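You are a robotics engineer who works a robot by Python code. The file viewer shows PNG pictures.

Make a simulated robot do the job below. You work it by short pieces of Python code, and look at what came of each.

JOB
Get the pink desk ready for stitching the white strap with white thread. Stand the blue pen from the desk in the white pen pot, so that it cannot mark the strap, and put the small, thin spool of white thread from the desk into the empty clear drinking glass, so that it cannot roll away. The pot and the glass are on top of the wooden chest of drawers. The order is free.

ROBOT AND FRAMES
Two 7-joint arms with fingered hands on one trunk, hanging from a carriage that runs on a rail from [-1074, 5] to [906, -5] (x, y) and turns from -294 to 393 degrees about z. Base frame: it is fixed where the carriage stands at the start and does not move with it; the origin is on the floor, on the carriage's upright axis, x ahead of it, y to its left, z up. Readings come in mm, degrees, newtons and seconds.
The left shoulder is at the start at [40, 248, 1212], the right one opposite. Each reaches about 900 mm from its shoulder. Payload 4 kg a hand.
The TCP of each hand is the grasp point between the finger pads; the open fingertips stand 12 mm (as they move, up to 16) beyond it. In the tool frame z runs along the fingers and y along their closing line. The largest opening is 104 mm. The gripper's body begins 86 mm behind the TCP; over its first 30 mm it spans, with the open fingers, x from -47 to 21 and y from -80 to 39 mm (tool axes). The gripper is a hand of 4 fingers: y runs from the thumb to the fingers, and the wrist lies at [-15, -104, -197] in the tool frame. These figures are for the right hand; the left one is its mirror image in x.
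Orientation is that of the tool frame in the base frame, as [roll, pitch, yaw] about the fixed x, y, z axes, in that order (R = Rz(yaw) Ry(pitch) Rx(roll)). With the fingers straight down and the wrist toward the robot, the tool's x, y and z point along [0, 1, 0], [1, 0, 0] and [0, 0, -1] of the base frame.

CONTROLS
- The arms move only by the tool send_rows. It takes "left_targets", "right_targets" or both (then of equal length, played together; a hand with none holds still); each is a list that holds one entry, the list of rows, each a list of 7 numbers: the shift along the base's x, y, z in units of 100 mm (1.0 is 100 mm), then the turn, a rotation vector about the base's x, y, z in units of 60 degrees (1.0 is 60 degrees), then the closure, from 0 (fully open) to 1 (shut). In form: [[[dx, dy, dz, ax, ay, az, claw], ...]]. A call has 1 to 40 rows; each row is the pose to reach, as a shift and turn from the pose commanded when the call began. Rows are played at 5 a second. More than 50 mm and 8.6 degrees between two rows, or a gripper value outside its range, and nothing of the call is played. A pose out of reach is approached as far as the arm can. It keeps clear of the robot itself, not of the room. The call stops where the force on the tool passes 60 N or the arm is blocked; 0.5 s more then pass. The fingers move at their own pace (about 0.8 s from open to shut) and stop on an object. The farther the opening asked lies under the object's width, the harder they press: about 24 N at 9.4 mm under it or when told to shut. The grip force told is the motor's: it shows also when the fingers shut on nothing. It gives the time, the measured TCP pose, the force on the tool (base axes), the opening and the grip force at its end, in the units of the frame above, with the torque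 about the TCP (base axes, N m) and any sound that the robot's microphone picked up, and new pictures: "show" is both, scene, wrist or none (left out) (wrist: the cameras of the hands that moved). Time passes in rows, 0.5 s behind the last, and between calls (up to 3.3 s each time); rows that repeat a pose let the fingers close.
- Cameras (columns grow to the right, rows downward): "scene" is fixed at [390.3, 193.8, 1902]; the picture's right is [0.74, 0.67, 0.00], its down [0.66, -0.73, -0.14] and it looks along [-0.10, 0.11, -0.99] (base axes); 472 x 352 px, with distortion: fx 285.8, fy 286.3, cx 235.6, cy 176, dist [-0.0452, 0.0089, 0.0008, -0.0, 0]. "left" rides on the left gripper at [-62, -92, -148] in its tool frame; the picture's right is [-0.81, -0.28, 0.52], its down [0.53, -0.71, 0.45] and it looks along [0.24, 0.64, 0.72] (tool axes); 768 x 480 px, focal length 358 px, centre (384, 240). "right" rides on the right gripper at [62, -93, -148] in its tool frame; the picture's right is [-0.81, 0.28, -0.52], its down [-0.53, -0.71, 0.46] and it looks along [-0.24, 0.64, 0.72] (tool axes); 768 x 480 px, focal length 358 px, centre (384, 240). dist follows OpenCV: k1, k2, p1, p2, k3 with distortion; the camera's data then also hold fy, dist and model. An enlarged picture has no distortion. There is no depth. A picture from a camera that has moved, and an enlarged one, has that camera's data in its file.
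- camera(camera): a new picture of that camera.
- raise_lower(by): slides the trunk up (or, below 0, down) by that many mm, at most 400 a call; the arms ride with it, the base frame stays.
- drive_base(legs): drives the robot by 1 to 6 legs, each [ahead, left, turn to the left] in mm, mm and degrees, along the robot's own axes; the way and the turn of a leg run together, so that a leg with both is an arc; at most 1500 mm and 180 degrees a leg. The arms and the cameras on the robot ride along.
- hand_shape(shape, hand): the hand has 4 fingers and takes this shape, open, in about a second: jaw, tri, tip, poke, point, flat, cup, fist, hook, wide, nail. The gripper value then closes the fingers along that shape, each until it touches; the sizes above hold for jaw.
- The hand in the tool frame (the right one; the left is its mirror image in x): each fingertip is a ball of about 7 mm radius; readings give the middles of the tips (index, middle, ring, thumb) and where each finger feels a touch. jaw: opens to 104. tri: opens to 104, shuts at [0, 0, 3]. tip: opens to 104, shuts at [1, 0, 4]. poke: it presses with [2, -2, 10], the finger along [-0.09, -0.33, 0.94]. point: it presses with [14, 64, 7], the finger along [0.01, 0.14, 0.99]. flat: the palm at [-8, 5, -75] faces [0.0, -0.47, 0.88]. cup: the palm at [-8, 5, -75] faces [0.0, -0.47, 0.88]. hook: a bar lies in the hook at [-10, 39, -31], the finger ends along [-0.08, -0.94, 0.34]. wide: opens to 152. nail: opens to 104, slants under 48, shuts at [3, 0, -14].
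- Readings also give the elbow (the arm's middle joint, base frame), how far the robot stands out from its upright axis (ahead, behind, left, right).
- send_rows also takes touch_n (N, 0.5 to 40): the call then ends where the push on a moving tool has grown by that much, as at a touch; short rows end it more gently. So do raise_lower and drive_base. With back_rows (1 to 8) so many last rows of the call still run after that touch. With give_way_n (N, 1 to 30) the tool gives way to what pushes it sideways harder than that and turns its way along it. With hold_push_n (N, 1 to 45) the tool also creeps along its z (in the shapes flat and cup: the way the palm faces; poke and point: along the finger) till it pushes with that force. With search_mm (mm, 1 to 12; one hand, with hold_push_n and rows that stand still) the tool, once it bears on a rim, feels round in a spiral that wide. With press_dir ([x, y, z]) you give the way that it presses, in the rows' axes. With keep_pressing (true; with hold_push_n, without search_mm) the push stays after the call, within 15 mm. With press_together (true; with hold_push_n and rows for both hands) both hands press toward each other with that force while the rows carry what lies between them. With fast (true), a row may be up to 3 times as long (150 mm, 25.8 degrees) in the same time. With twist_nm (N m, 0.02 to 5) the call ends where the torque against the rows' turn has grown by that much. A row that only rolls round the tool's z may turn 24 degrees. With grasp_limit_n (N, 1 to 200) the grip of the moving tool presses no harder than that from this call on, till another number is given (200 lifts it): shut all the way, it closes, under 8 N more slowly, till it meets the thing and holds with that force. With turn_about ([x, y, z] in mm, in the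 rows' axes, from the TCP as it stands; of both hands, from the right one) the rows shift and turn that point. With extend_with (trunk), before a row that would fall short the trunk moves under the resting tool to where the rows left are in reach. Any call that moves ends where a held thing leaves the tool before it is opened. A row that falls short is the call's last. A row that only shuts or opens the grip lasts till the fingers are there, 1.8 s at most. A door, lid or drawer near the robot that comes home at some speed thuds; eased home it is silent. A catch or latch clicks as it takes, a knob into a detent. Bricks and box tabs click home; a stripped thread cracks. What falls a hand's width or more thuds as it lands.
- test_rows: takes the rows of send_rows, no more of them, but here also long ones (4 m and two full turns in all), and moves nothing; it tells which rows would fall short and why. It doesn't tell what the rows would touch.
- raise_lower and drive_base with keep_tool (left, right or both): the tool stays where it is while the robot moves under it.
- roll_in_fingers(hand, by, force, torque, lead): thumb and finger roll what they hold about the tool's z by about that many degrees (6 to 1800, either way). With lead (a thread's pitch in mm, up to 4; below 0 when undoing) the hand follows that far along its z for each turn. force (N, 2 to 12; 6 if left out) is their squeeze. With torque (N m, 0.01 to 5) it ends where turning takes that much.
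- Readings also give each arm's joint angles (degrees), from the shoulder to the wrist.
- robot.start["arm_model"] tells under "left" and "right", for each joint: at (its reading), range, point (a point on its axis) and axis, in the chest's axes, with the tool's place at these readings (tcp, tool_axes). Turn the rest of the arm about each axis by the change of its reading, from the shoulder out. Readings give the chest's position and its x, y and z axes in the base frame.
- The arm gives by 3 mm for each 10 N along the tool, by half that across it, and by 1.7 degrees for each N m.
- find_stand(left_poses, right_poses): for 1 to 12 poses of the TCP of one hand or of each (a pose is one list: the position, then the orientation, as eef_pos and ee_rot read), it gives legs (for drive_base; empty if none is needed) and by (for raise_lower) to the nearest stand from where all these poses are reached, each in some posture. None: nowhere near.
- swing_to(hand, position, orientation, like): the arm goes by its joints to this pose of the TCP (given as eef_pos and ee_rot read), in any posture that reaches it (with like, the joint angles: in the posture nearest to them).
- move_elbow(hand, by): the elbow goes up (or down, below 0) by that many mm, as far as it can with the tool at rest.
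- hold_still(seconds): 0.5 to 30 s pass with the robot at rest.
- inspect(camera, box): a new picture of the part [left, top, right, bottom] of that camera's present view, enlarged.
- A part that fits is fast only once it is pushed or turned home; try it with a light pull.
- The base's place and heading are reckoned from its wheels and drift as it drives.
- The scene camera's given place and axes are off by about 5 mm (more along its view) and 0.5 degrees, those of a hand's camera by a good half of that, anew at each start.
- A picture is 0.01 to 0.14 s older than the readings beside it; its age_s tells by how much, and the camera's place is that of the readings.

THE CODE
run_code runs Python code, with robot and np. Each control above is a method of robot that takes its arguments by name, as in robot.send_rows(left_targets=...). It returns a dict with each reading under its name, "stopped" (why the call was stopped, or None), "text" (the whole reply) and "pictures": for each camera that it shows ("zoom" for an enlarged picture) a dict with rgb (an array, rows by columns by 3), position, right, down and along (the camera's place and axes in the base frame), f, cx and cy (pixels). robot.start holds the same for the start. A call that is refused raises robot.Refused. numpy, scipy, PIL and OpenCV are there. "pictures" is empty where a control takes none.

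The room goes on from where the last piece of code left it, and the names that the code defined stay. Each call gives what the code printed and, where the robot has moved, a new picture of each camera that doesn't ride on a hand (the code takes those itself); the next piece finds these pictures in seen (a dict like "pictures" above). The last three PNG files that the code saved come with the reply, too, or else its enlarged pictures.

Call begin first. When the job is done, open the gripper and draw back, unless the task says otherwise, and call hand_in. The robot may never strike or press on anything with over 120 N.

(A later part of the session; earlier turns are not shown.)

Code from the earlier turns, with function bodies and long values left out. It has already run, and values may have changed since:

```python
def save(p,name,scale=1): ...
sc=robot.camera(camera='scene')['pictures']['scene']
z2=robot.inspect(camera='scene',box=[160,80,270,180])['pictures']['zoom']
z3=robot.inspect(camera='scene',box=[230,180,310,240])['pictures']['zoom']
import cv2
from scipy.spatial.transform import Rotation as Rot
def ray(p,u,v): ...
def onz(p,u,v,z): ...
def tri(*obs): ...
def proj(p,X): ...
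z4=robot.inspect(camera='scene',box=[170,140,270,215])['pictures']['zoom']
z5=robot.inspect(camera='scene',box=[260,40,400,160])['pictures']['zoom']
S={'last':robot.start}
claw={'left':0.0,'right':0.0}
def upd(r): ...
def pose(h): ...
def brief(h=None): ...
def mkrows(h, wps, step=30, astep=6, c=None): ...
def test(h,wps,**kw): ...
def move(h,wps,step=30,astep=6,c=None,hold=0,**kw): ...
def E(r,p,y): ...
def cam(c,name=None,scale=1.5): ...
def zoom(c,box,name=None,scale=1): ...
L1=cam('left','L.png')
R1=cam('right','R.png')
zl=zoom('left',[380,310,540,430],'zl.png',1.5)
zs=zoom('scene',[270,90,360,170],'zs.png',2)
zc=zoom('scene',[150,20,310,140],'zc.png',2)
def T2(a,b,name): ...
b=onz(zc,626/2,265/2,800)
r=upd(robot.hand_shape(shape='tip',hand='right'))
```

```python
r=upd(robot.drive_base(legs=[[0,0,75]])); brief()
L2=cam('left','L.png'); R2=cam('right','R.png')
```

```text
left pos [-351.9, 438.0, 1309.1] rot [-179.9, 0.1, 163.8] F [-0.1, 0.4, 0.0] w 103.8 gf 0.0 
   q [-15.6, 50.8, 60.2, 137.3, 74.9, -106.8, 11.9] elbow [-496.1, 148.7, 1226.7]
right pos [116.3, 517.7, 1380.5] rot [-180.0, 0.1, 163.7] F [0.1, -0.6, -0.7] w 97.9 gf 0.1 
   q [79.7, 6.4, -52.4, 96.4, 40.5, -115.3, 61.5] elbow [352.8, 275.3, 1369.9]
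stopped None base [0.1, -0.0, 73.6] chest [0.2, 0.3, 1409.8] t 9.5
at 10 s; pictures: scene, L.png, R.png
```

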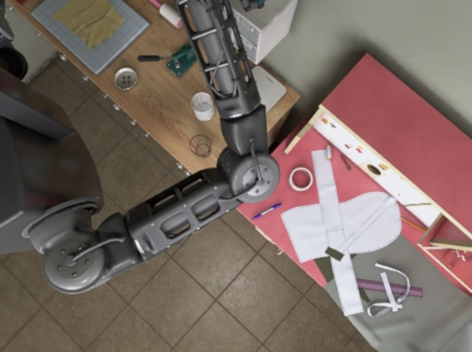

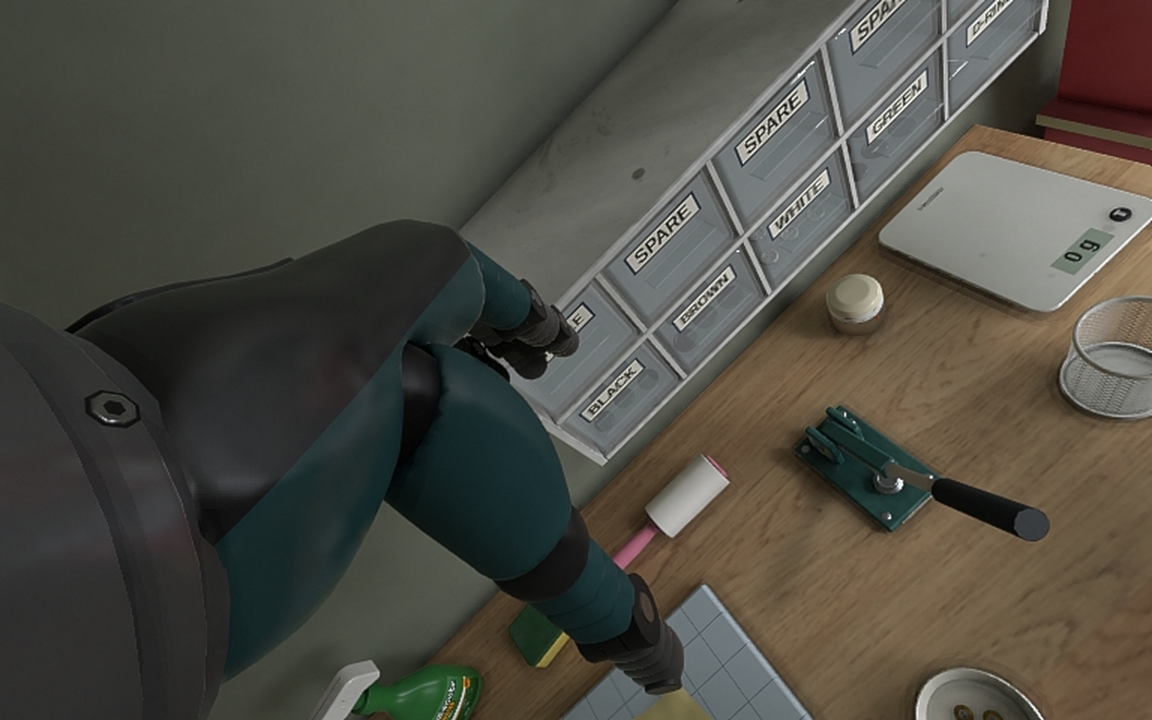

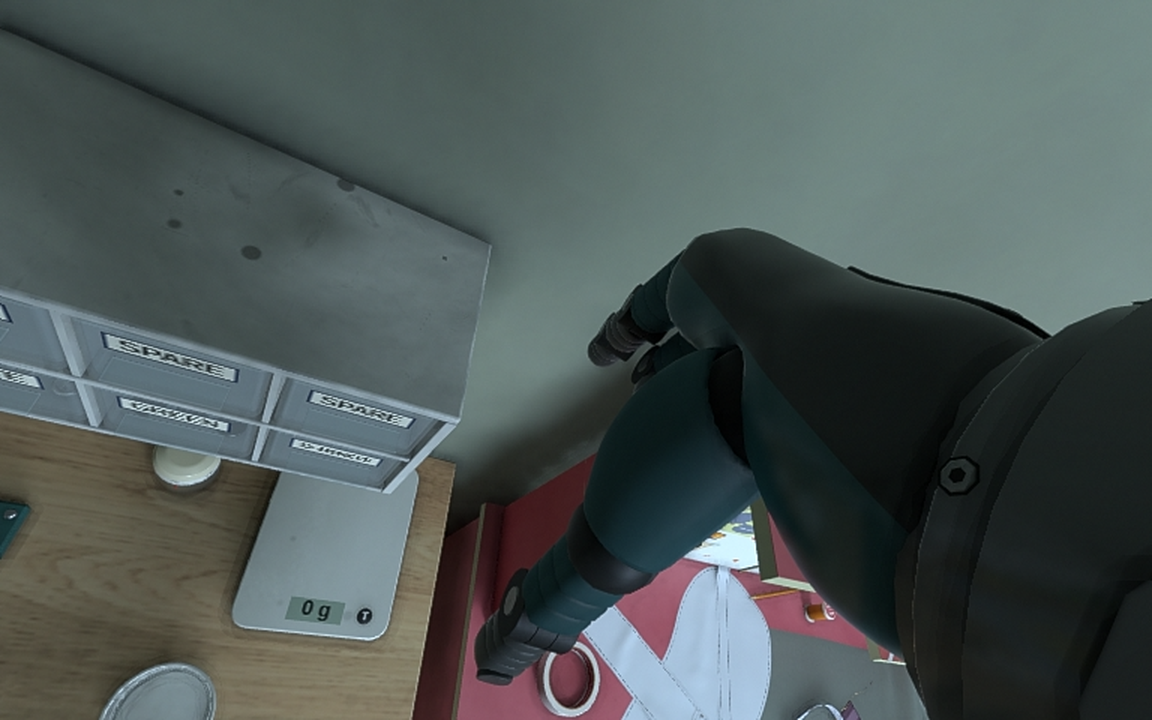

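```python
print('cab top front',tri((sc,780/3,100/3),(R2,460/1.5,420/1.5)))
print('cab bot front',tri((zc,626/2,265/2),(R2,388/1.5,492/1.5),(L2,1044/1.5,33/1.5)))
print('T button',tri((zc,595/2,574/2),(R2,365/1.5,616/1.5),(L2,1120/1.5,214/1.5)))
print('chest back corner',tri((z5,298/2,333/2),(R2,455/1.5,464/1.5),(L2,977/1.5,125/1.5)))
print('cab left bottom', onz(L2,603/1.5,463/1.5,1020))
test('right',[((170,330,1300),E(180,0,170))])
```

```text
cab top front (array([ 120.4,  591.2, 1230.7]), [5.3, 5.3])
cab bot front (array([ 119.9,  592.4, 1064.9]), [1.2, 5.3, 5.6])
T button (array([174.4, 527.4, 811.2]), [1.4, 5.6, 5.1])
chest back corner (array([257.9, 742. , 791.3]), [0.4, 5.9, 6.2])
cab left bottom [-395.4  622.6 1020. ]
8 every row is in reach
right fingertips at the last pose, as now bent (base frame): [[181.0, 386.0, 1298.0], [179.0, 325.0, 1347.0], [194.0, 318.0, 1355.0], [160.0, 270.0, 1298.0]]
at 12 s; pictures: scene
```

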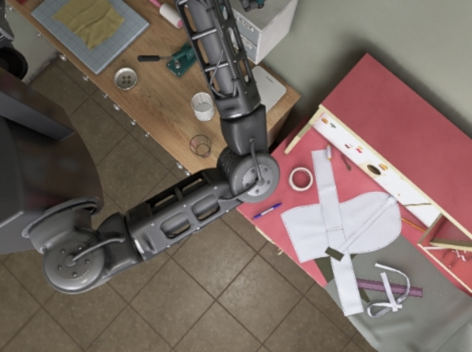

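```python
CAMP={'right':np.array([62,-93,-148.]),'left':np.array([-62,-92,-148.])}
def camaxes(h,p):
    P,Rh=pose(h); Ri=Rh.inv()
    return Ri.apply(p['position']-P),Ri.apply(p['right']),Ri.apply(p['down']),Ri.apply(p['along'])
CAM={'right':camaxes('right',R2),'left':camaxes('left',L2)}
print(CAM)
def viewpos(h,X,Rw,u,v,dist):
    c,ri,do,al=CAM[h]; d=al+ri*(u-384)/357.7+do*(v-240)/357.7; d/=np.linalg.norm(d)
    return np.array(X,float)-Rw.apply(c+d*dist)
Rw=E(180,0,175)
print(viewpos('right',(70,360,850),Rw,230,340,450))
r=move('right',[((170,330,1300),E(180,0,175))]); brief('right')
R3=cam('right','R.png')
```

```text
{'right': (array([  60.2,  -91.8, -147.7]), array([-0.8,  0.3, -0.5]), array([-0.5, -0.7,  0.5]), array([-0.2,  0.6,  0.7])), 'left': (array([ -64.2,  -93. , -147.6]), array([-0.8, -0.3,  0.5]), array([ 0.5, -0.7,  0.5]), array([0.2, 0.6, 0.7]))}
[ 109.5  317.1 1132.5]
right pos [172.6, 327.2, 1299.3] rot [179.7, -0.2, 174.6] F [-0.4, -0.4, -0.3] w 97.9 gf 0.0 
   q [86.4, 42.6, -67.8, 142.7, 66.1, -101.1, 81.8] elbow [510.6, 159.6, 1402.3]
stopped None base [0.1, -0.0, 73.5] chest [0.3, -2.0, 1408.9] t 16.4
at 16 s; pictures: scene, R.png
```

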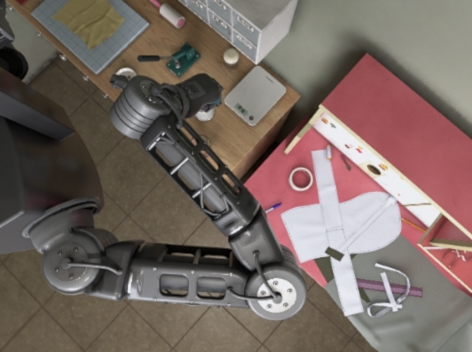

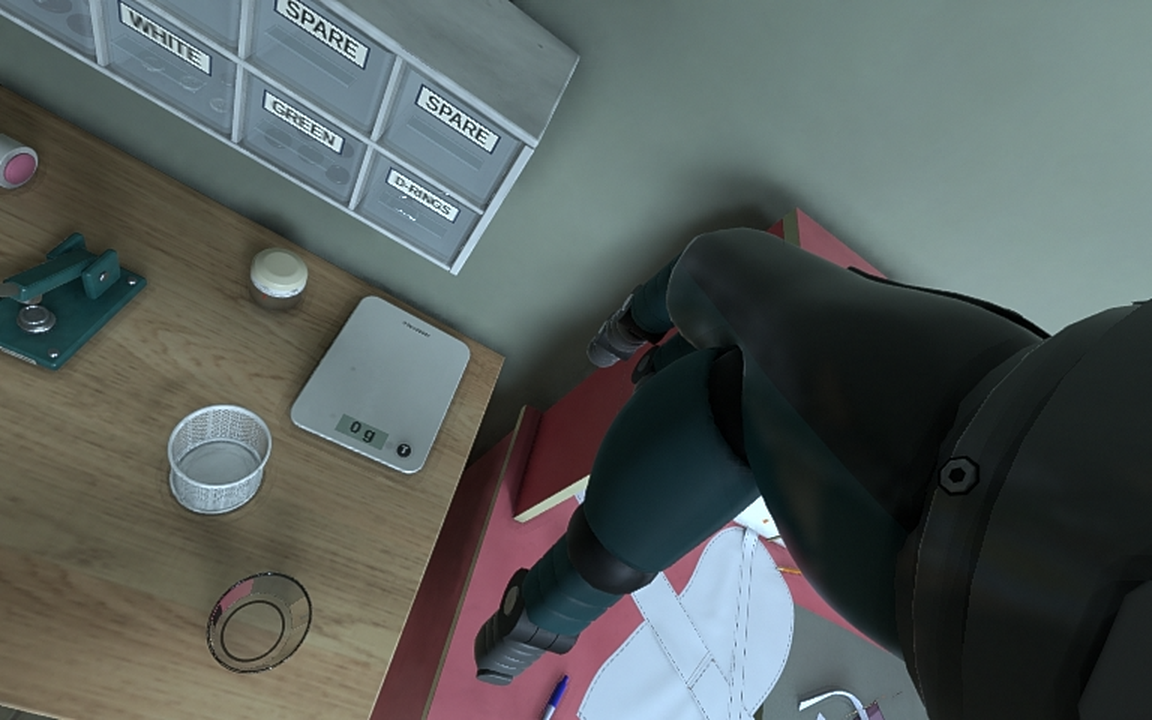

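```python
zp3=zoom('right',[90,255,210,355],'a.png',1.5)
zg3=zoom('right',[110,365,240,465],'b.png',1.5)
save(z2,'c.png',2.5)
```

```text
at 19 s; pictures: a.png, b.png, c.png
```

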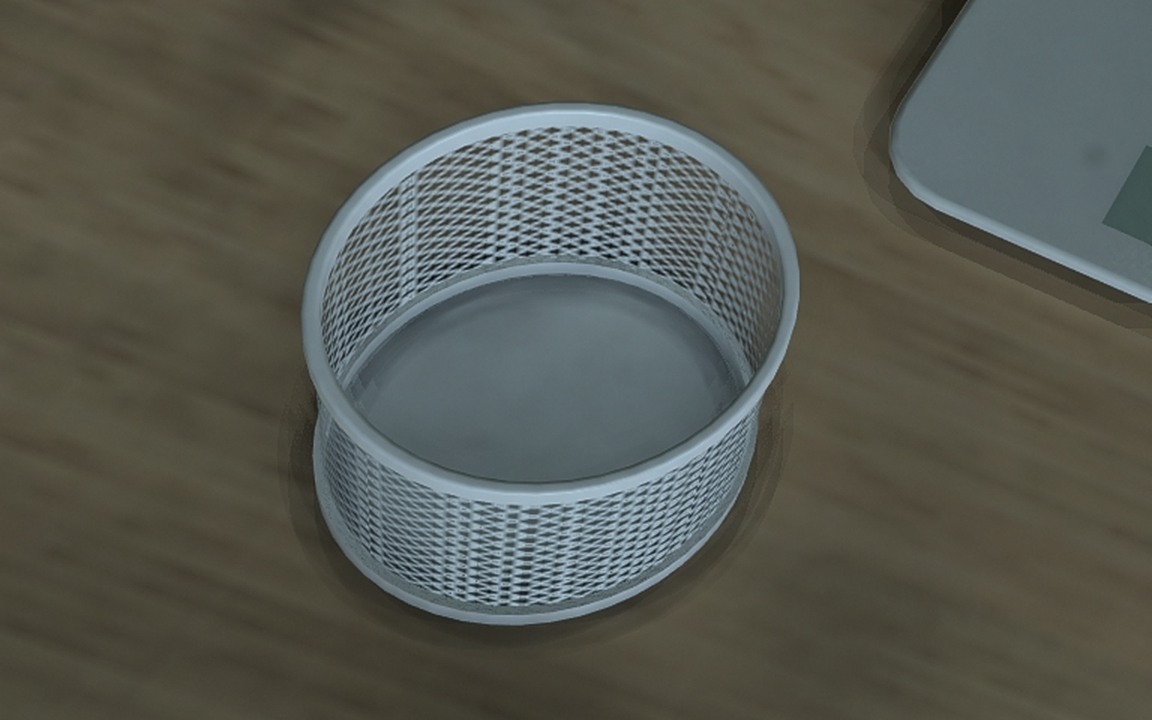

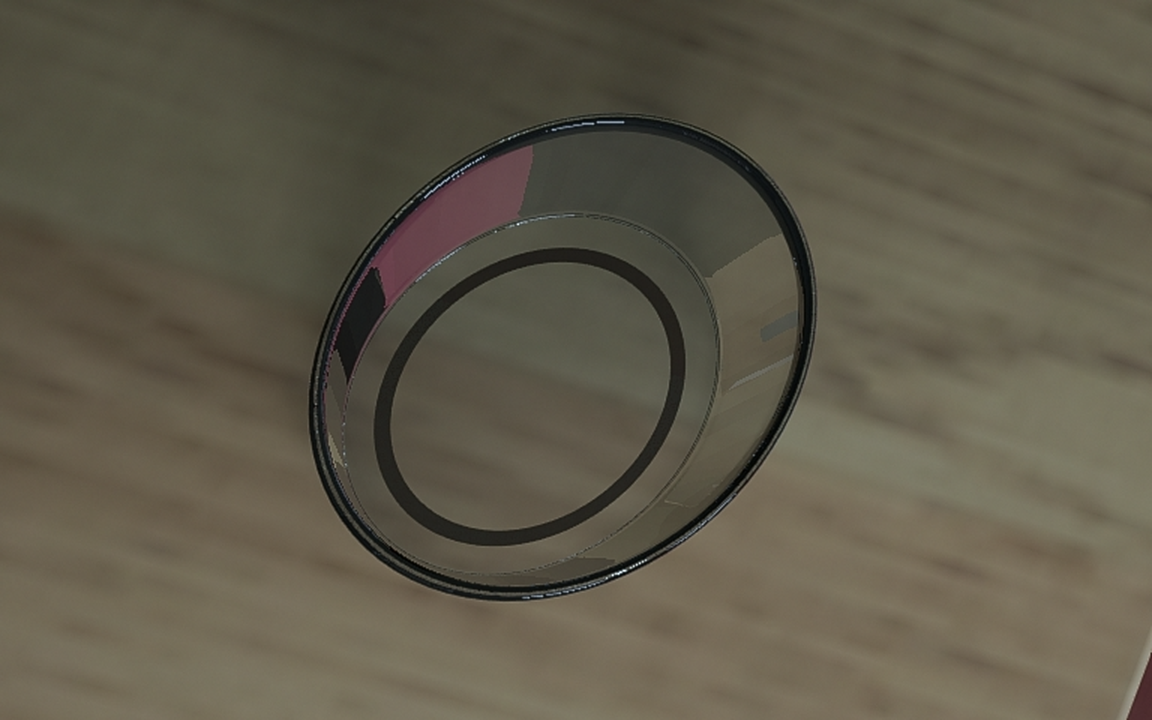

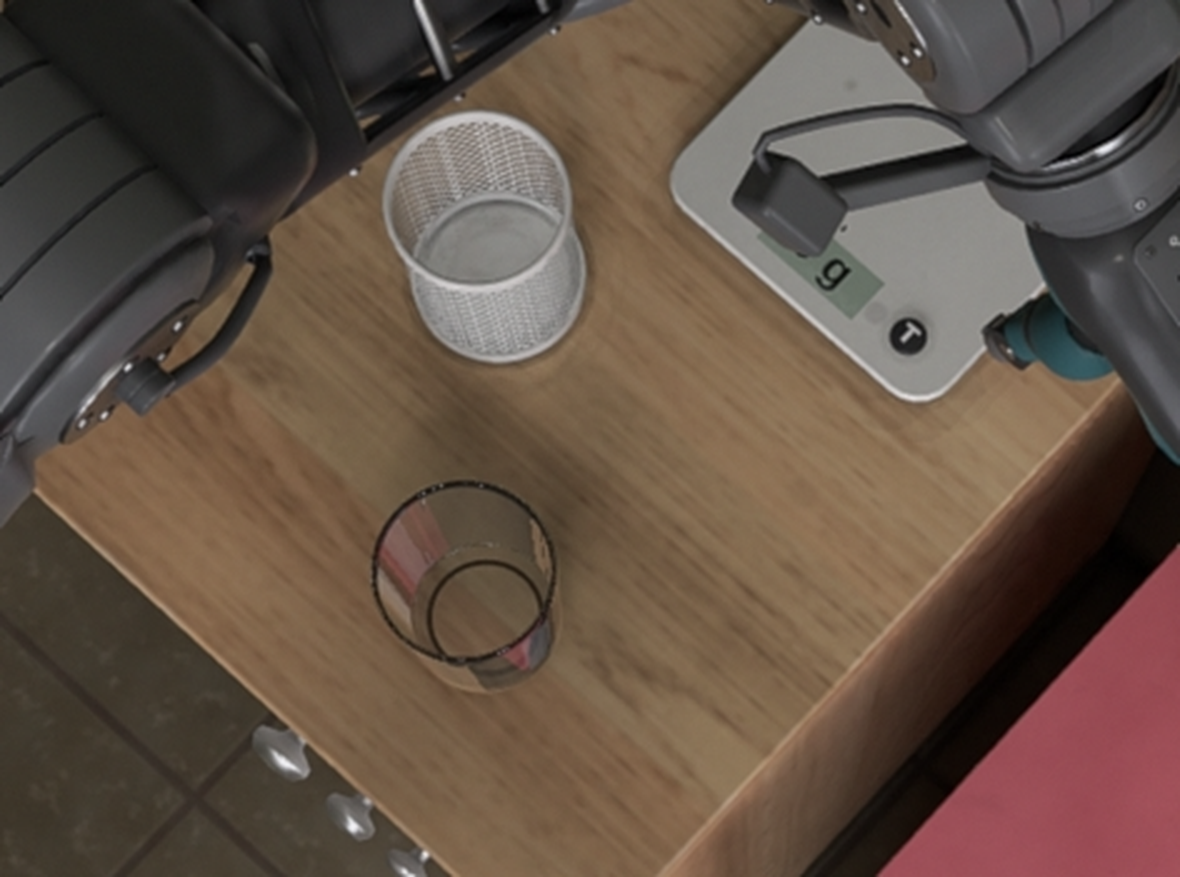

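```python
from scipy.optimize import least_squares
def circ(p,pts,z,s=1):
    P=np.array([onz(p,u/s,v/s,z)[:2] for u,v in pts])
    f=lambda x:np.linalg.norm(P-x[:2],axis=1)-x[2]
    o=least_squares(f,[*P.mean(0),30]); return o.x,np.abs(o.fun).max()
potR=[(303,320),(335,215),(440,127),(570,101),(700,133),(799,280),(770,385),(660,475),(530,504),(400,477),(330,410)]
potS=[(383,200),(410,140),(478,111),(545,140),(573,205),(545,265),(478,291),(410,263)]
potRb=[(313,450),(345,545),(420,605),(520,625),(640,592),(720,523)]
potSb=[(410,290),(440,342),(500,362),(560,335),(586,275)]
glR=[(309,415),(340,290),(450,165),(620,114),(760,165),(817,300),(780,440),(660,560),(505,601),(370,548)]
glS=[(372,575),(400,505),(462,481),(528,508),(556,575),(528,640),(465,665),(400,640)]
glRb=[(374,430),(410,320),(560,248),(650,280),(686,365),(640,475),(500,546),(410,515)]
glSb=[(426,617),(445,575),(487,560),(530,578),(545,615)]
for z in (780,800,820): print(z,'pot base',circ(zp3,potRb,z,1.5),circ(z2,potSb,z,2.5),'\n   glass base ring',circ(zg3,glRb,z,1.5),circ(z2,glSb,z,2.5))
for z in (860,880,900,920): print(z,'pot rim',circ(zp3,potR,z,1.5),circ(z2,potS,z,2.5),'\n   glass rim',circ(zg3,glR,z,1.5),circ(z2,glS,z,2.5))
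print('chest back corner',tri((R2,455/1.5,464/1.5),(L2,977/1.5,125/1.5),(R3,505/1.5,357/1.5)))
print('T',tri((R2,365/1.5,616/1.5),(L2,1120/1.5,214/1.5),(R3,404/1.5,450/1.5)))
```

```text
780 pot base (array([ 13.3, 431.2,  40.8]), np.float64(0.6079318943254961)) (array([  4.4, 427.3,  41.6]), np.float64(0.2682780361716155)) 
   glass base ring (array([120. , 307.3,  27.5]), np.float64(0.7745621006594625)) (array([112.7, 303.5,  27.5]), np.float64(0.22783997379673337))
800 pot base (array([ 15.9, 425.5,  39.6]), np.float64(0.5897030521056124)) (array([ 11.3, 423.2,  40.9]), np.float64(0.2634958974757353)) 
   glass base ring (array([119.5, 305.3,  26.7]), np.float64(0.7513368504575766)) (array([117.7, 301.5,  27. ]), np.float64(0.22377865464220292))
820 pot base (array([ 18.6, 419.8,  38.4]), np.float64(0.5714742070438277)) (array([ 18.2, 419. ,  40.1]), np.float64(0.25871375356092585)) 
   glass base ring (array([118.9, 303.4,  25.9]), np.float64(0.7281116007023662)) (array([122.6, 299.6,  26.5]), np.float64(0.21971733598694598))
860 pot rim (array([ 11.5, 435. ,  42.1]), np.float64(0.7532425990628724)) (array([  1.9, 430.3,  41.5]), np.float64(0.9005831672845375)) 
   glass rim (array([120.8, 308. ,  40.2]), np.float64(0.3715846014536055)) (array([112.1, 303.8,  40.2]), np.float64(0.8286612012106289))
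880 pot rim (array([ 14.6, 428.4,  40.7]), np.float64(0.7275784510097054)) (array([  9.3, 425.8,  40.7]), np.float64(0.8832975038407085)) 
   glass rim (array([120.2, 305.8,  38.9]), np.float64(0.3589241386853814)) (array([117.4, 301.7,  39.4]), np.float64(0.8127559946768415))
900 pot rim (array([ 17.7, 421.8,  39.3]), np.float64(0.7019143123119136)) (array([ 16.8, 421.2,  39.9]), np.float64(0.866011838238677)) 
   glass rim (array([119.6, 303.5,  37.5]), np.float64(0.3462636750278989)) (array([122.7, 299.6,  38.7]), np.float64(0.7968507887048304))
920 pot rim (array([ 20.8, 415.2,  37.8]), np.float64(0.6762501659432658)) (array([ 24.2, 416.7,  39.1]), np.float64(0.848726172340065)) 
   glass rim (array([118.9, 301.3,  36.1]), np.float64(0.33360321141200444)) (array([128.1, 297.5,  37.9]), np.float64(0.7809455839152761))
chest back corner (array([258.8, 742.7, 790.3]), [5.7, 6.3, 0.6])
T (array([176.7, 528.7, 807.3]), [4.8, 5.3, 0.6])
at 19 s; pictures: none, as the robot has not moved
```

```python
AM=robot.start['arm_model']
def fk(h,q,base):
    # base=(x,y,z,heading); returns tcp, R, joint points
    m=AM[h]; Rm=np.eye(3); t=np.zeros(3); pts=[]
    for i in range(7):
        p=np.array(m['point'][i]); a=np.array(m['axis'][i]); a=a/np.linalg.norm(a)
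        pts.append(Rm@p+t)
        Ri=cv2.Rodrigues(a*np.radians(q[i]-m['at'][i]))[0]
        t=Rm@(p-Ri@p)+t; Rm=Rm@Ri
    tcp=Rm@np.array(m['tcp'])+t; Rt=Rm@np.array(m['tool_axes']).T
    B=cv2.Rodrigues(np.array([0,0,np.radians(base[3])]))[0]; o=np.array(base[:3],float)
    return B@tcp+o,Rot.from_matrix(B@Rt),np.array([B@p+o for p in pts])
def curbase():
    r=S['last']; return (*r['chest position'],r['robot x, y, heading'][2])
def curq(h): return np.array(S['last'][h+'_joint angles'])
p,Rr,pts=fk('right',curq('right'),curbase()); print(p,Rr.as_euler('xyz',degrees=True),pts)
def ik(h,P,Rw,base,q0,elb=None,w=0.02):
    rg=np.array(AM[h]['range'])
    def f(q):
        p,Rr,pts=fk(h,q,base)
        e=[p-P,200*(Rr*Rw.inv()).as_rotvec(),w*(q-q0)]
        if elb is not None: e.append([0.05*(pts[3][2]-elb)])
        return np.concatenate(e)
    o=least_squares(f,np.clip(q0,rg[:,0]+3,rg[:,1]-3),bounds=(rg[:,0]+2,rg[:,1]-2),max_nfev=60)
    p,Rr,pts=fk(h,o.x,base)
    return o.x,np.linalg.norm(o.fun[:6]),pts
def axes(x=None,y=None,z=None):
    n=lambda v:np.array(v,float)/np.linalg.norm(v)
    if x is None: z=n(z); x=n(np.cross(y,z)); y=np.cross(z,x)
    elif y is None: z=n(z); y=n(np.cross(z,x)); x=np.cross(y,z)
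    else: x=n(x); z=n(np.cross(x,y)); y=np.cross(z,x)
    return Rot.from_matrix(np.array([x,y,z]).T)
def potR_(az,dn):
    a,d=np.radians(az),np.radians(dn)
    return axes(x=(0,0,1),z=(np.cos(a)*np.cos(d),np.sin(a)*np.cos(d),-np.sin(d)))
def spoolR(t,yaw=135.5): return E(180,0,yaw)*Rot.from_euler('y',t,degrees=True)
print(spoolR(30).as_matrix()*100)
q0=curq('right')
for base in [(0,0,1250,74),(100,0,1250,60),(0,0,1250,45),(150,0,1250,90),(250,0,1200,90)]:
    print(base)
    for nm,P,Rw in [('pen',(476,325,760),E(180,0,69.5)),('pot150',(15,426,925),potR_(150,20)),('pot120',(15,426,925),potR_(120,20)),('spool',(503,635,765),spoolR(30)),('glass',(120,305,870),E(180,0,200))]:
        q,e,pts=ik('right',np.array(P),Rw,base,q0); print('  ',nm,round(e,1),q,'elb',pts[3],'wr',pts[5])
```

```text
[ 172.8  324.2 1300.3] [179.6  -0.2 174.5] [[ 180.9  -13.8 1408.9]
 [ 249.7  -34.2 1408.9]
 [ 333.1   15.7 1404.4]
 [ 513.6  157.1 1404.3]
 [ 409.4  196.4 1438.9]
 [ 178.4  217.2 1496.6]
 [ 181.4  250.5 1453. ]]
[[-61.8  70.1 -35.7]
 [ 60.7  71.3  35. ]
 [ 50.    0.  -86.6]]
(0, 0, 1250, 74)
   pen 0.0 [ 49.6  52.6 -84.9  97.3  40.1 -97.8 147. ] elb [ 526.5   68.1 1108.6] wr [372.8 347.4 957.2]
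   pot150 0.0 [ 22.2  31.5 -72.6 117.9 -30.9 -41.9 143.3] elb [421.3  44.6 983.1] wr [127.7 240.3 978.3]
   pot120 0.0 [ 42.6  16.2 -99.6 112.2 -34.7 -93.  170. ] elb [ 367.4  157.7 1011. ] wr [ 19.8 208.8 978.3]
   spool 0.1 [ 54.2  28.8 -72.4  38.7  61.5 -19.6  55.3] elb [ 443.5  172.  1083. ] wr [509.4 482.2 928.3]
   glass 0.0 [  61.1   44.3 -101.2  135.6   18.7  -67.2   68.2] elb [ 507.1  123.8 1122.3] wr [ 169.9  212.  1067.2]
(100, 0, 1250, 60)
   pen 0.0 [  52.    25.7  -87.9   88.5   35.6 -106.8  146.8] elb [ 553.5   63.2 1062.5] wr [372.8 347.4 957.2]
   pot150 0.0 [ 28.6   6.7 -85.5 101.7 -29.2 -43.2 139.2] elb [420.4  43.6 965. ] wr [127.7 240.3 978.3]
   pot120 0.0 [  43.2  -10.5 -107.1   92.6  -30.2  -89.4  170. ] elb [ 362.8  135.  1015.4] wr [ 19.8 208.8 978.3]
   spool 0.4 [ 59.   -4.2 -74.2  14.5  61.7 -18.3  47.2] elb [ 428.7  179.4 1091.5] wr [509.2 481.8 928.3]
   glass 0.0 [  64.9   12.1 -104.9  120.5   24.2  -71.    69.8] elb [ 513.6  141.8 1105.6] wr [ 169.9  212.  1067.2]
(0, 0, 1250, 45)
   pen 0.0 [ 58.6  12.1 -90.9  66.5  34.  -94.1 128.3] elb [ 425.7   21.2 1080.8] wr [372.8 347.4 957.2]
   pot150 0.0 [ 16.    5.4 -69.  100.6   6.2 -27.4  88.9] elb [276.2 -77.5 940. ] wr [127.7 240.3 978.3]
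   pot120 0.0 [  45.8   -3.1 -106.7   99.5  -30.1  -74.2  166.3] elb [ 329.7   45.1 1018.9] wr [ 19.8 208.8 978.3]
   spool 82.3 [ 60.9 -13.1 -79.7  10.4  68.8 -12.9  37.9] elb [ 324.   118.5 1104.7] wr [454.1 406.4 947.4]
   glass 0.0 [  66.    17.1 -101.9  117.4   34.1  -57.4   48.2] elb [ 455.2    9.8 1114.5] wr [ 169.9  212.  1067.2]
(150, 0, 1250, 90)
   pen 0.0 [  32.7   55.   -74.1  112.9   41.4 -109.9  170. ] elb [ 647.1  160.8 1077.6] wr [372.8 347.5 957.2]
   pot150 0.0 [ 46.3  19.2 -99.  111.3 -31.9 -75.6 168.2] elb [ 476.2  265.5 1027.9] wr [127.7 240.3 978.3]
   pot120 0.0 [  37.2    0.7  -94.5   96.7  -37.  -105.9  170. ] elb [371.5 234.6 989.9] wr [ 19.8 208.8 978.3]
   spool 0.0 [ 39.9  51.6 -69.   79.9  14.5 -37.5 115.4] elb [ 634.8  192.1 1085.1] wr [509.4 482.2 928.3]
   glass 0.0 [  63.    24.7 -105.5  130.6   17.   -87.8   92. ] elb [ 506.9  310.  1103.4] wr [ 169.9  212.  1067.2]
(250, 0, 1200, 90)
   pen 40.3 [  38.    48.8  -74.1  117.7   48.3 -113.   170. ] elb [ 722.8  192.2 1019.3] wr [414.  352.1 959.6]
   pot150 0.1 [ 48.7   1.8 -95.2 101.4 -25.1 -80.5 162.2] elb [478.  282.6 983.3] wr [127.7 240.3 978.3]
   pot120 0.0 [  44.   -17.7  -95.    81.2  -28.8 -108.5  170. ] elb [370.6 246.6 982.6] wr [ 19.8 208.8 978.3]
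   spool 0.0 [ 47.7  47.8 -75.4  90.7  14.2 -53.  121.1] elb [ 718.6  222.8 1044.2] wr [509.4 482.2 928.3]
   glass 0.0 [  69.7    5.1 -100.7  119.6   29.6  -93.6   95.4] elb [ 496.9  343.7 1081.8] wr [ 169.9  212.  1067.2]
at 19 s; pictures: none, as the robot has not moved
```

```python
print('press handle',tri((sc,417/3,175/3),(L2,1032/1.5,523/1.5)))
Rl=E(180,0,100)*Rot.from_euler('x',-35,degrees=True)
print(Rl.as_matrix()*100)
for P in [(-200,260,1130),(-250,280,1150)]:
    q,e,pts=ik('left',np.array(P),Rl,(0,0,1250,73.6),curq('left')); print(round(e,1),q,'elb',pts[3],'wr',pts[5])
test('left',[((-230,270,1310),Rl)])
```

```text
press handle (array([-205.5,  366.7, 1019. ]), [0.0, 0.0])
[[-17.4  80.7  56.5]
 [ 98.5  14.2  10. ]
 [  0.   57.4 -81.9]]
47.1 [ -11.8   11.9   62.8  142.   126.3 -113.   -33.2] elb [-331.1   86.9  941.9] wr [-433.3  292.5 1209.9]
8.5 [  -9.9   17.7   71.   142.   129.1 -113.   -29.1] elb [-359.7  103.9  952.4] wr [-455.4  269.2 1249.1]
12 left hand would fall short: row 6, 7, 8, 9, 10, 11, 12 (row 6: joint 4 at its end (1 is at the shoulder); short by 11.0 mm and 3.0 degrees; the last pose is in reach with the trunk moved by -150.0 mm; with extend_with the robot looks for a place from which the rows are in reach)
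left fingertips at the last pose, as now bent (base frame): [[-180.0, 272.0, 1341.0], [-181.0, 289.0, 1340.0], [-186.0, 306.0, 1344.0], [-276.0, 261.0, 1274.0]]
at 21 s; pictures: scene
```

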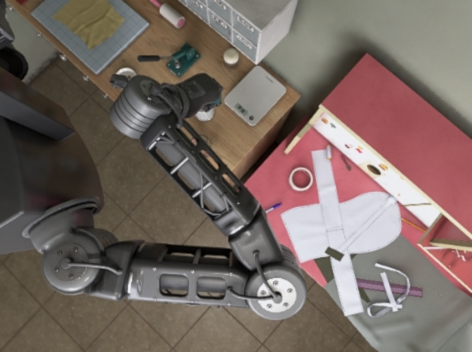

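```python
def campix(h,P,Rw,X):
    c,ri,do,al=CAM[h]; d=Rw.inv().apply(np.array(X,float)-P)-c
    return np.array([384+357.7*(d@ri)/(d@al),240+357.7*(d@do)/(d@al),np.linalg.norm(d)])
for P,yaw,t in [((-290,400,1150),125,10),((-260,420,1150),120,10),((-200,400,1150),120,10),((-200,400,1170),115,20),((-150,400,1170),115,15)]:
    Rl=E(180,0,yaw)*Rot.from_euler('x',-t,degrees=True)
    q,e,pts=ik('left',np.array(P),Rl,(0,0,1250,73.6),curq('left'),elb=1150); print(round(e,1),q,'elb',pts[3],'wr',pts[5],campix('left',np.array(P),Rl,(15,426,885)),campix('left',np.array(P),Rl,(120,305,878)))
```

```text
0.0 [-53.8  52.7  82.9 138.  111.3 -77.5 -22.5] elb [-530.9   55.5 1145.1] wr [-411.   333.7 1326.1] [541.1 198.5 556.2] [644.  129.1 617.9]
0.0 [-45.8  59.2  73.3 136.1 109.4 -77.2 -21.6] elb [-535.5  100.6 1145.5] wr [-386.3  364.5 1326.1] [535.8 216.3 537.1] [632.3 142.4 602.5]
8.3 [-37.6  63.5  64.4 142.  105.6 -75.2 -10.5] elb [-535.   133.6 1146.7] wr [-330.1  356.  1328.5] [519.3 254.1 505.9] [619.6 177.8 559.5]
1.4 [-46.9  58.6  73.  142.  115.3 -66.6 -22.5] elb [-535.2   96.  1145. ] wr [-357.2  345.5 1320. ] [536.4 305.1 521.3] [629.2 229.4 578.1]
10.6 [-21.9  67.7  49.3 142.  105.9 -71.3  -7.7] elb [-528.8  177.2 1148.4] wr [-297.   364.5 1337.2] [524.1 317.4 496.4] [619.9 236.1 545.6]
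at 21 s; pictures: none, as the robot has not moved
```

```python
Rl=E(180,0,120)*Rot.from_euler('x',-15,degrees=True)
r=move('left',[((-240,420,1320),Rl)]); 
r=upd(robot.hand_shape(shape='nail',hand='right')); print(r['right_fingertips'],r['right_grip_width'])
r=upd(robot.raise_lower(by=-150)); brief()
L4=cam('left','L.png')
```

```text
[[0.0, 57.9, 1.3], [-8.4, -3.3, -47.0], [-24.8, -6.7, -56.3], [0.5, -60.0, 1.5]] 97.9
left pos [-238.4, 417.8, 1168.6] rot [164.9, -0.2, 120.2] F [0.1, 0.0, -0.5] w 103.8 gf 0.0 
   q [-11.8, 47.1, 52.4, 138.7, 99.1, -92.9, -15.0] elbow [-478.5, 157.7, 1056.5]
right pos [172.5, 326.9, 1149.8] rot [179.7, -0.1, 175.2] F [0.8, -0.2, 0.3] w 97.9 gf 0.0 
   q [86.4, 42.7, -67.9, 142.5, 66.2, -100.7, 81.2] elbow [513.8, 158.1, 1254.0]
stopped None base [0.1, -0.0, 73.5] chest [0.9, -0.8, 1260.0] t 28.6
at 29 s; pictures: scene, L.png
```

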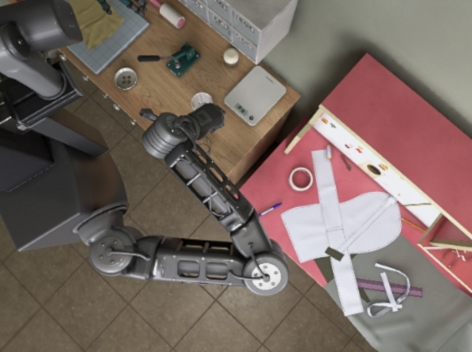

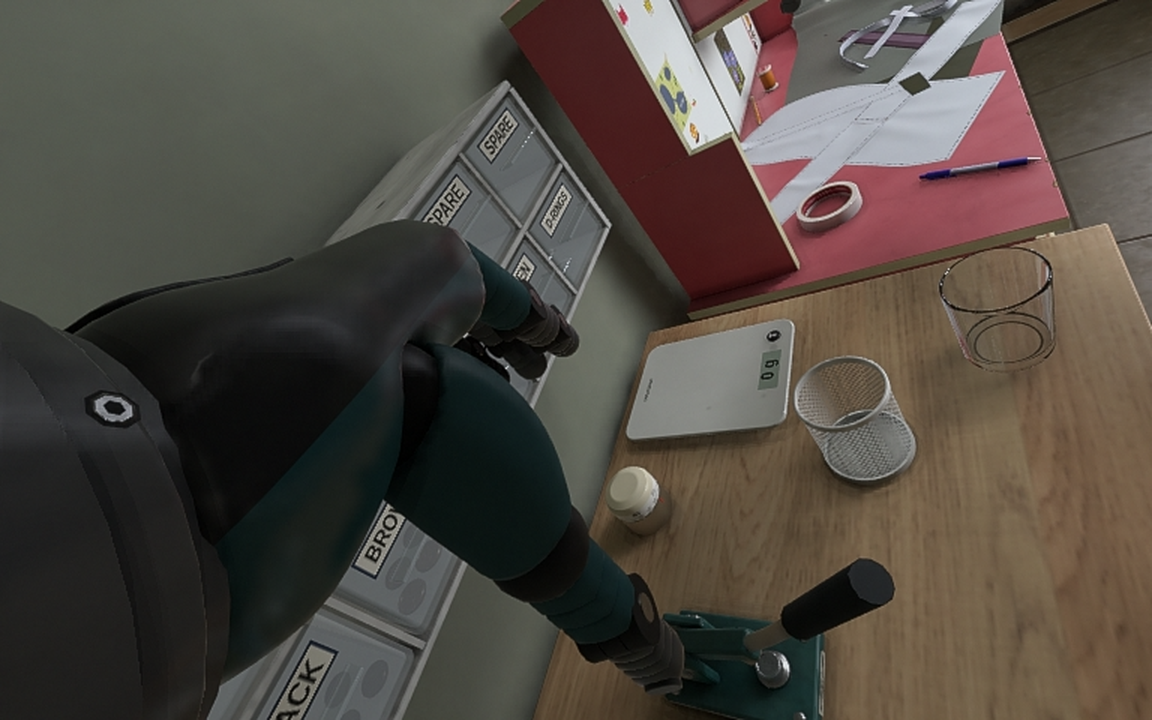

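```python
r=move('right',[((140,380,1000),E(180,0,175),0.0)]); 
for c in (0.6,0.75,0.85):
    r=move('right',[(None,None,c)],hold=2); print(c,r['right_fingertips'],r['right_grip_width'])
    if c==0.75:
        L5=cam('left'); u,v=proj(L5,pose('right')[0]+[0,0,40]); print(u,v)
        za=zoom('left',[u-120,max(0,v-75),u+120,max(0,v-75)+150],'a.png',1.5); Ra=cam('right','R.png')
brief('right')
```

```text
0.6 [[0.1, 27.9, -13.3], [-9.5, -3.3, -47.7], [-24.8, -6.7, -56.3], [0.7, -29.1, -15.4]] 42.1
0.75 [[1.5, 20.5, -14.4], [-9.3, -4.4, -47.9], [-24.9, -7.4, -55.5], [2.8, -21.4, -14.7]] 25.7
556.215598613577 95.90924343563759
0.85 [[2.8, 15.5, -13.9], [-9.1, -3.7, -46.9], [-25.6, -6.4, -56.0], [1.8, -15.0, -14.7]] 15.1
right pos [139.2, 380.4, 1000.6] rot [-179.8, 0.1, 174.9] F [0.3, 0.3, -0.6] w 15.1 gf 0.0 
   q [73.7, 36.0, -86.8, 132.5, 39.4, -90.0, 83.0] elbow [484.0, 178.0, 1182.2]
stopped None base [0.1, -0.0, 73.5] chest [-0.3, 0.2, 1258.2] t 37.3
at 37 s; pictures: scene, a.png, R.png
```

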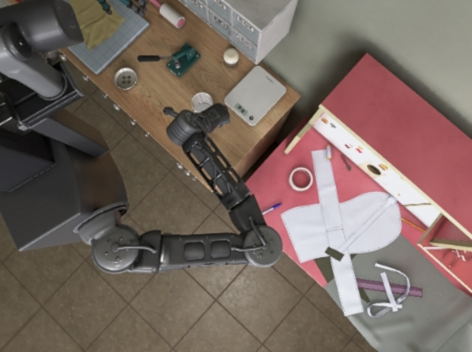

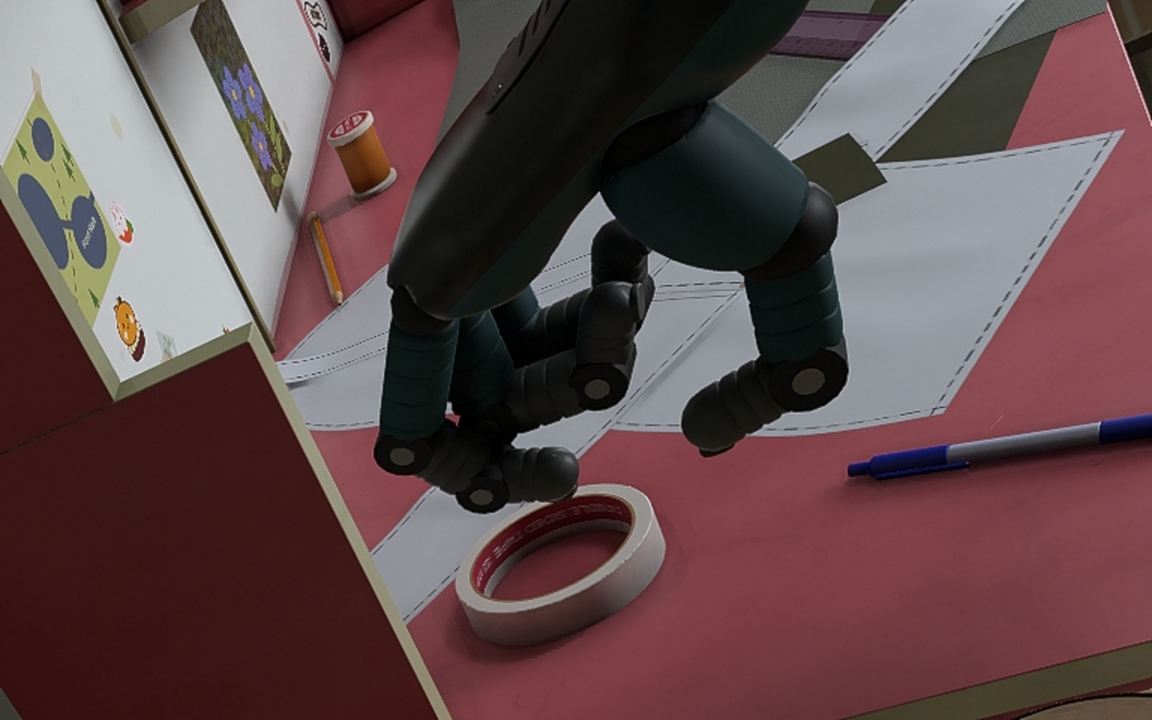

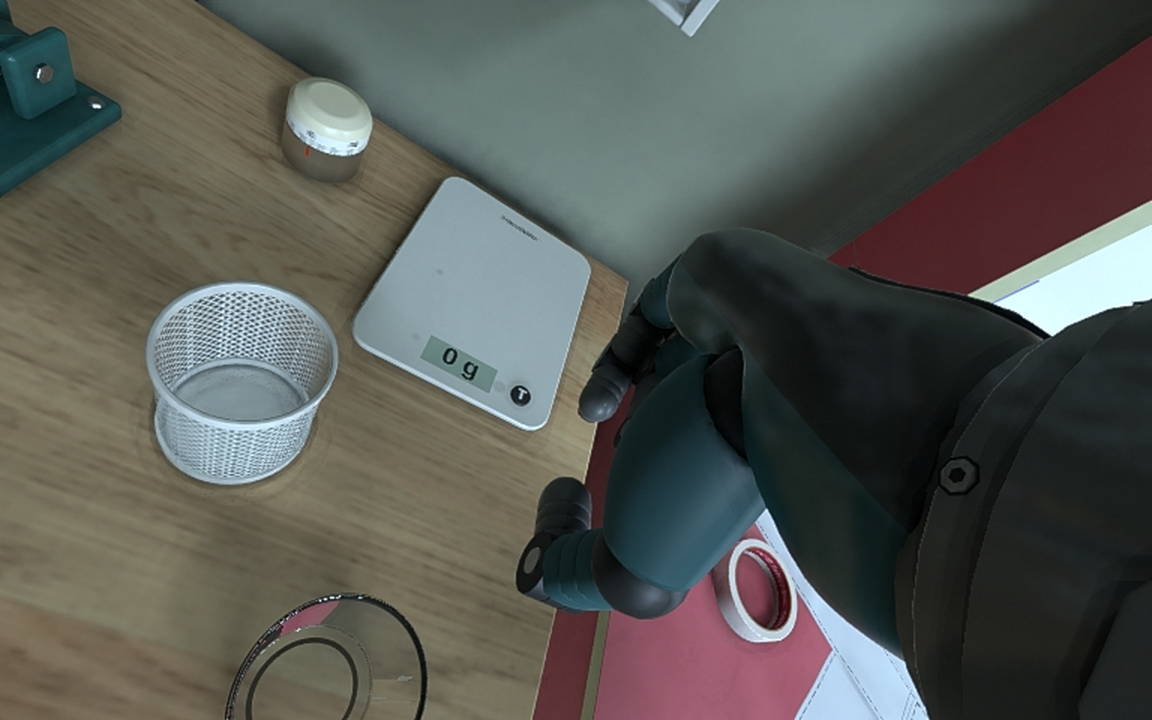

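```python
r=upd(robot.hand_shape(shape='tip',hand='right')); claw['right']=0
for c in (0.68,0.83):
    r=move('right',[(None,None,c)],hold=2); print(c,r['right_fingertips'],r['right_grip_width'])
zb=zoom('left',[u-120,max(0,v-75),u+120,max(0,v-75)+150],'a.png',1.5)
zpl=zoom('left',[500,150,740,335],'b.png',1.5)
print(zb['rgb'].shape)
for X in ([0,0,0],[0,50,-20],[0,-50,-20]):
    P,Rh=pose('right'); print(X,proj(zb,P+Rh.apply(X))*1.5)
```

```text
0.68 [[-0.4, 24.2, 3.1], [-9.1, -3.7, -46.9], [-24.5, -6.8, -55.3], [-0.1, -23.7, 3.5]] 33.7
0.83 [[0.4, 16.2, 4.1], [-7.5, -4.4, -46.7], [-25.4, -6.4, -56.4], [1.2, -16.6, 3.0]] 17.6
(480, 768, 3)
[0, 0, 0] [624.1 487.8]
[0, 50, -20] [413.9 490.2]
[0, -50, -20] [817.5 355.4]
at 42 s; pictures: scene, a.png, b.png
```

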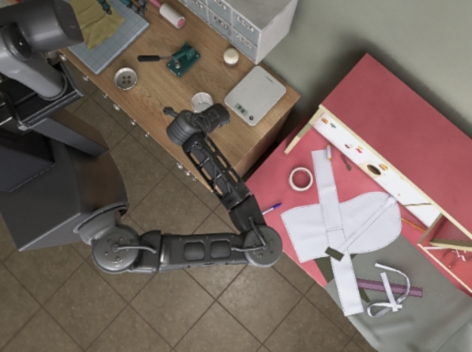

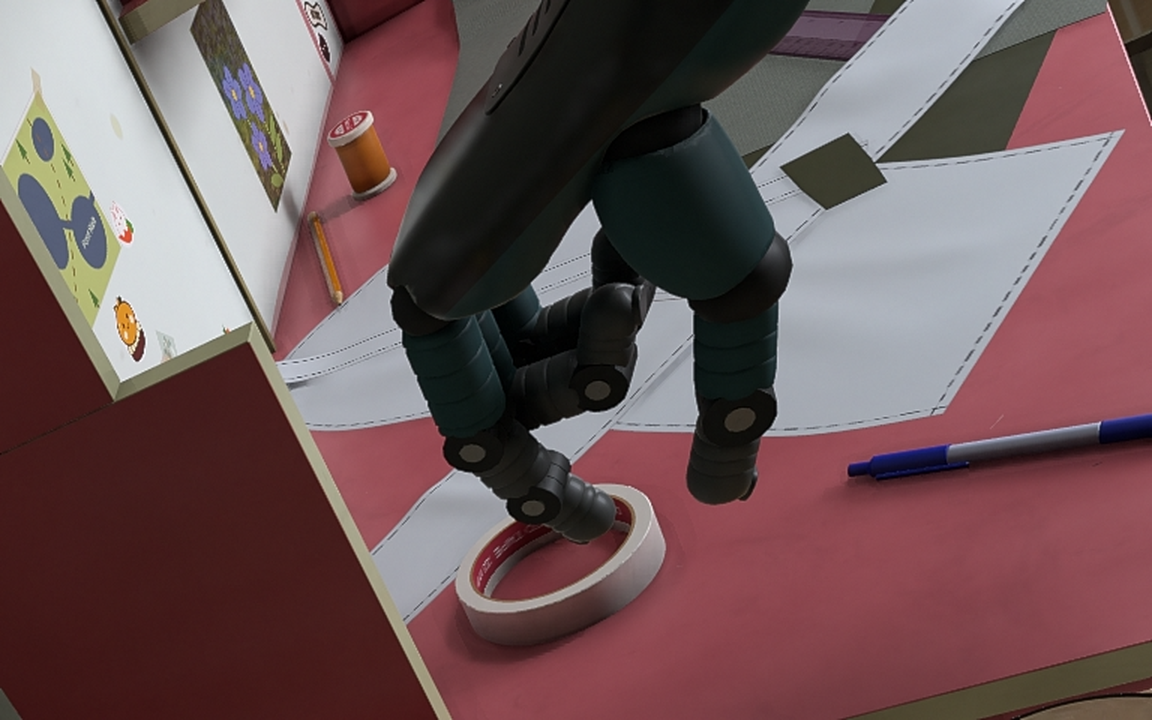

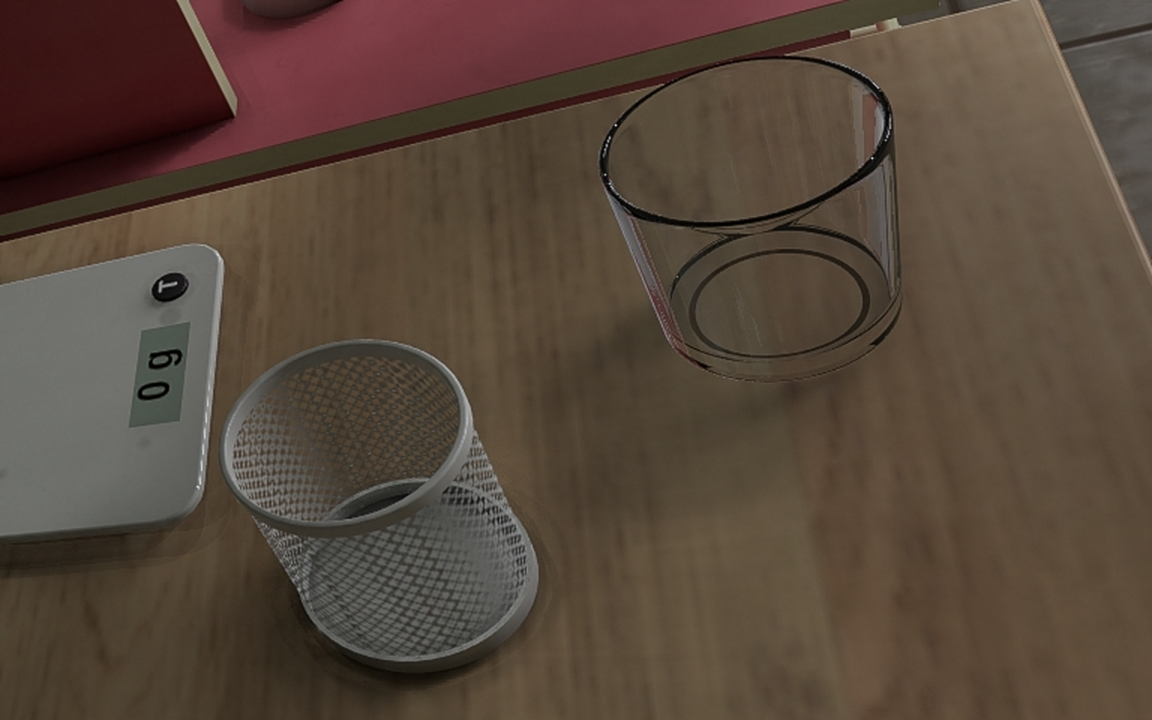

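```python
r=upd(robot.hand_shape(shape='nail',hand='right')); claw['right']=0
wps=[((476,325,960),E(180,0,69.5),0.78),((476,325,890),None)]
test('right',wps)
r=move('right',wps,hold=1); brief('right'); print(r['right_fingertips'])
R5=cam('right','R.png'); L5=cam('left','L.png')
```

```text
21 every row is in reach
right fingertips at the last pose, as now bent (base frame): [[527.0, 305.0, 885.0], [469.0, 318.0, 936.0], [460.0, 304.0, 945.0], [420.0, 346.0, 887.0]]
right pos [473.5, 324.5, 889.2] rot [-179.9, 0.1, 69.3] F [0.0, 0.4, 0.3] w 23.5 gf 0.0 
   q [62.8, 59.7, -85.7, 111.0, 50.1, -108.4, 146.3] elbow [553.2, 56.8, 1175.5]
stopped None base [0.1, -0.0, 73.5] chest [0.9, 0.7, 1260.4] t 48.6
[[3.5, 19.4, -14.4], [-9.3, -4.4, -46.6], [-25.4, -6.4, -56.4], [2.0, -18.2, -14.7]]
at 49 s; pictures: scene, R.png, L.png
```

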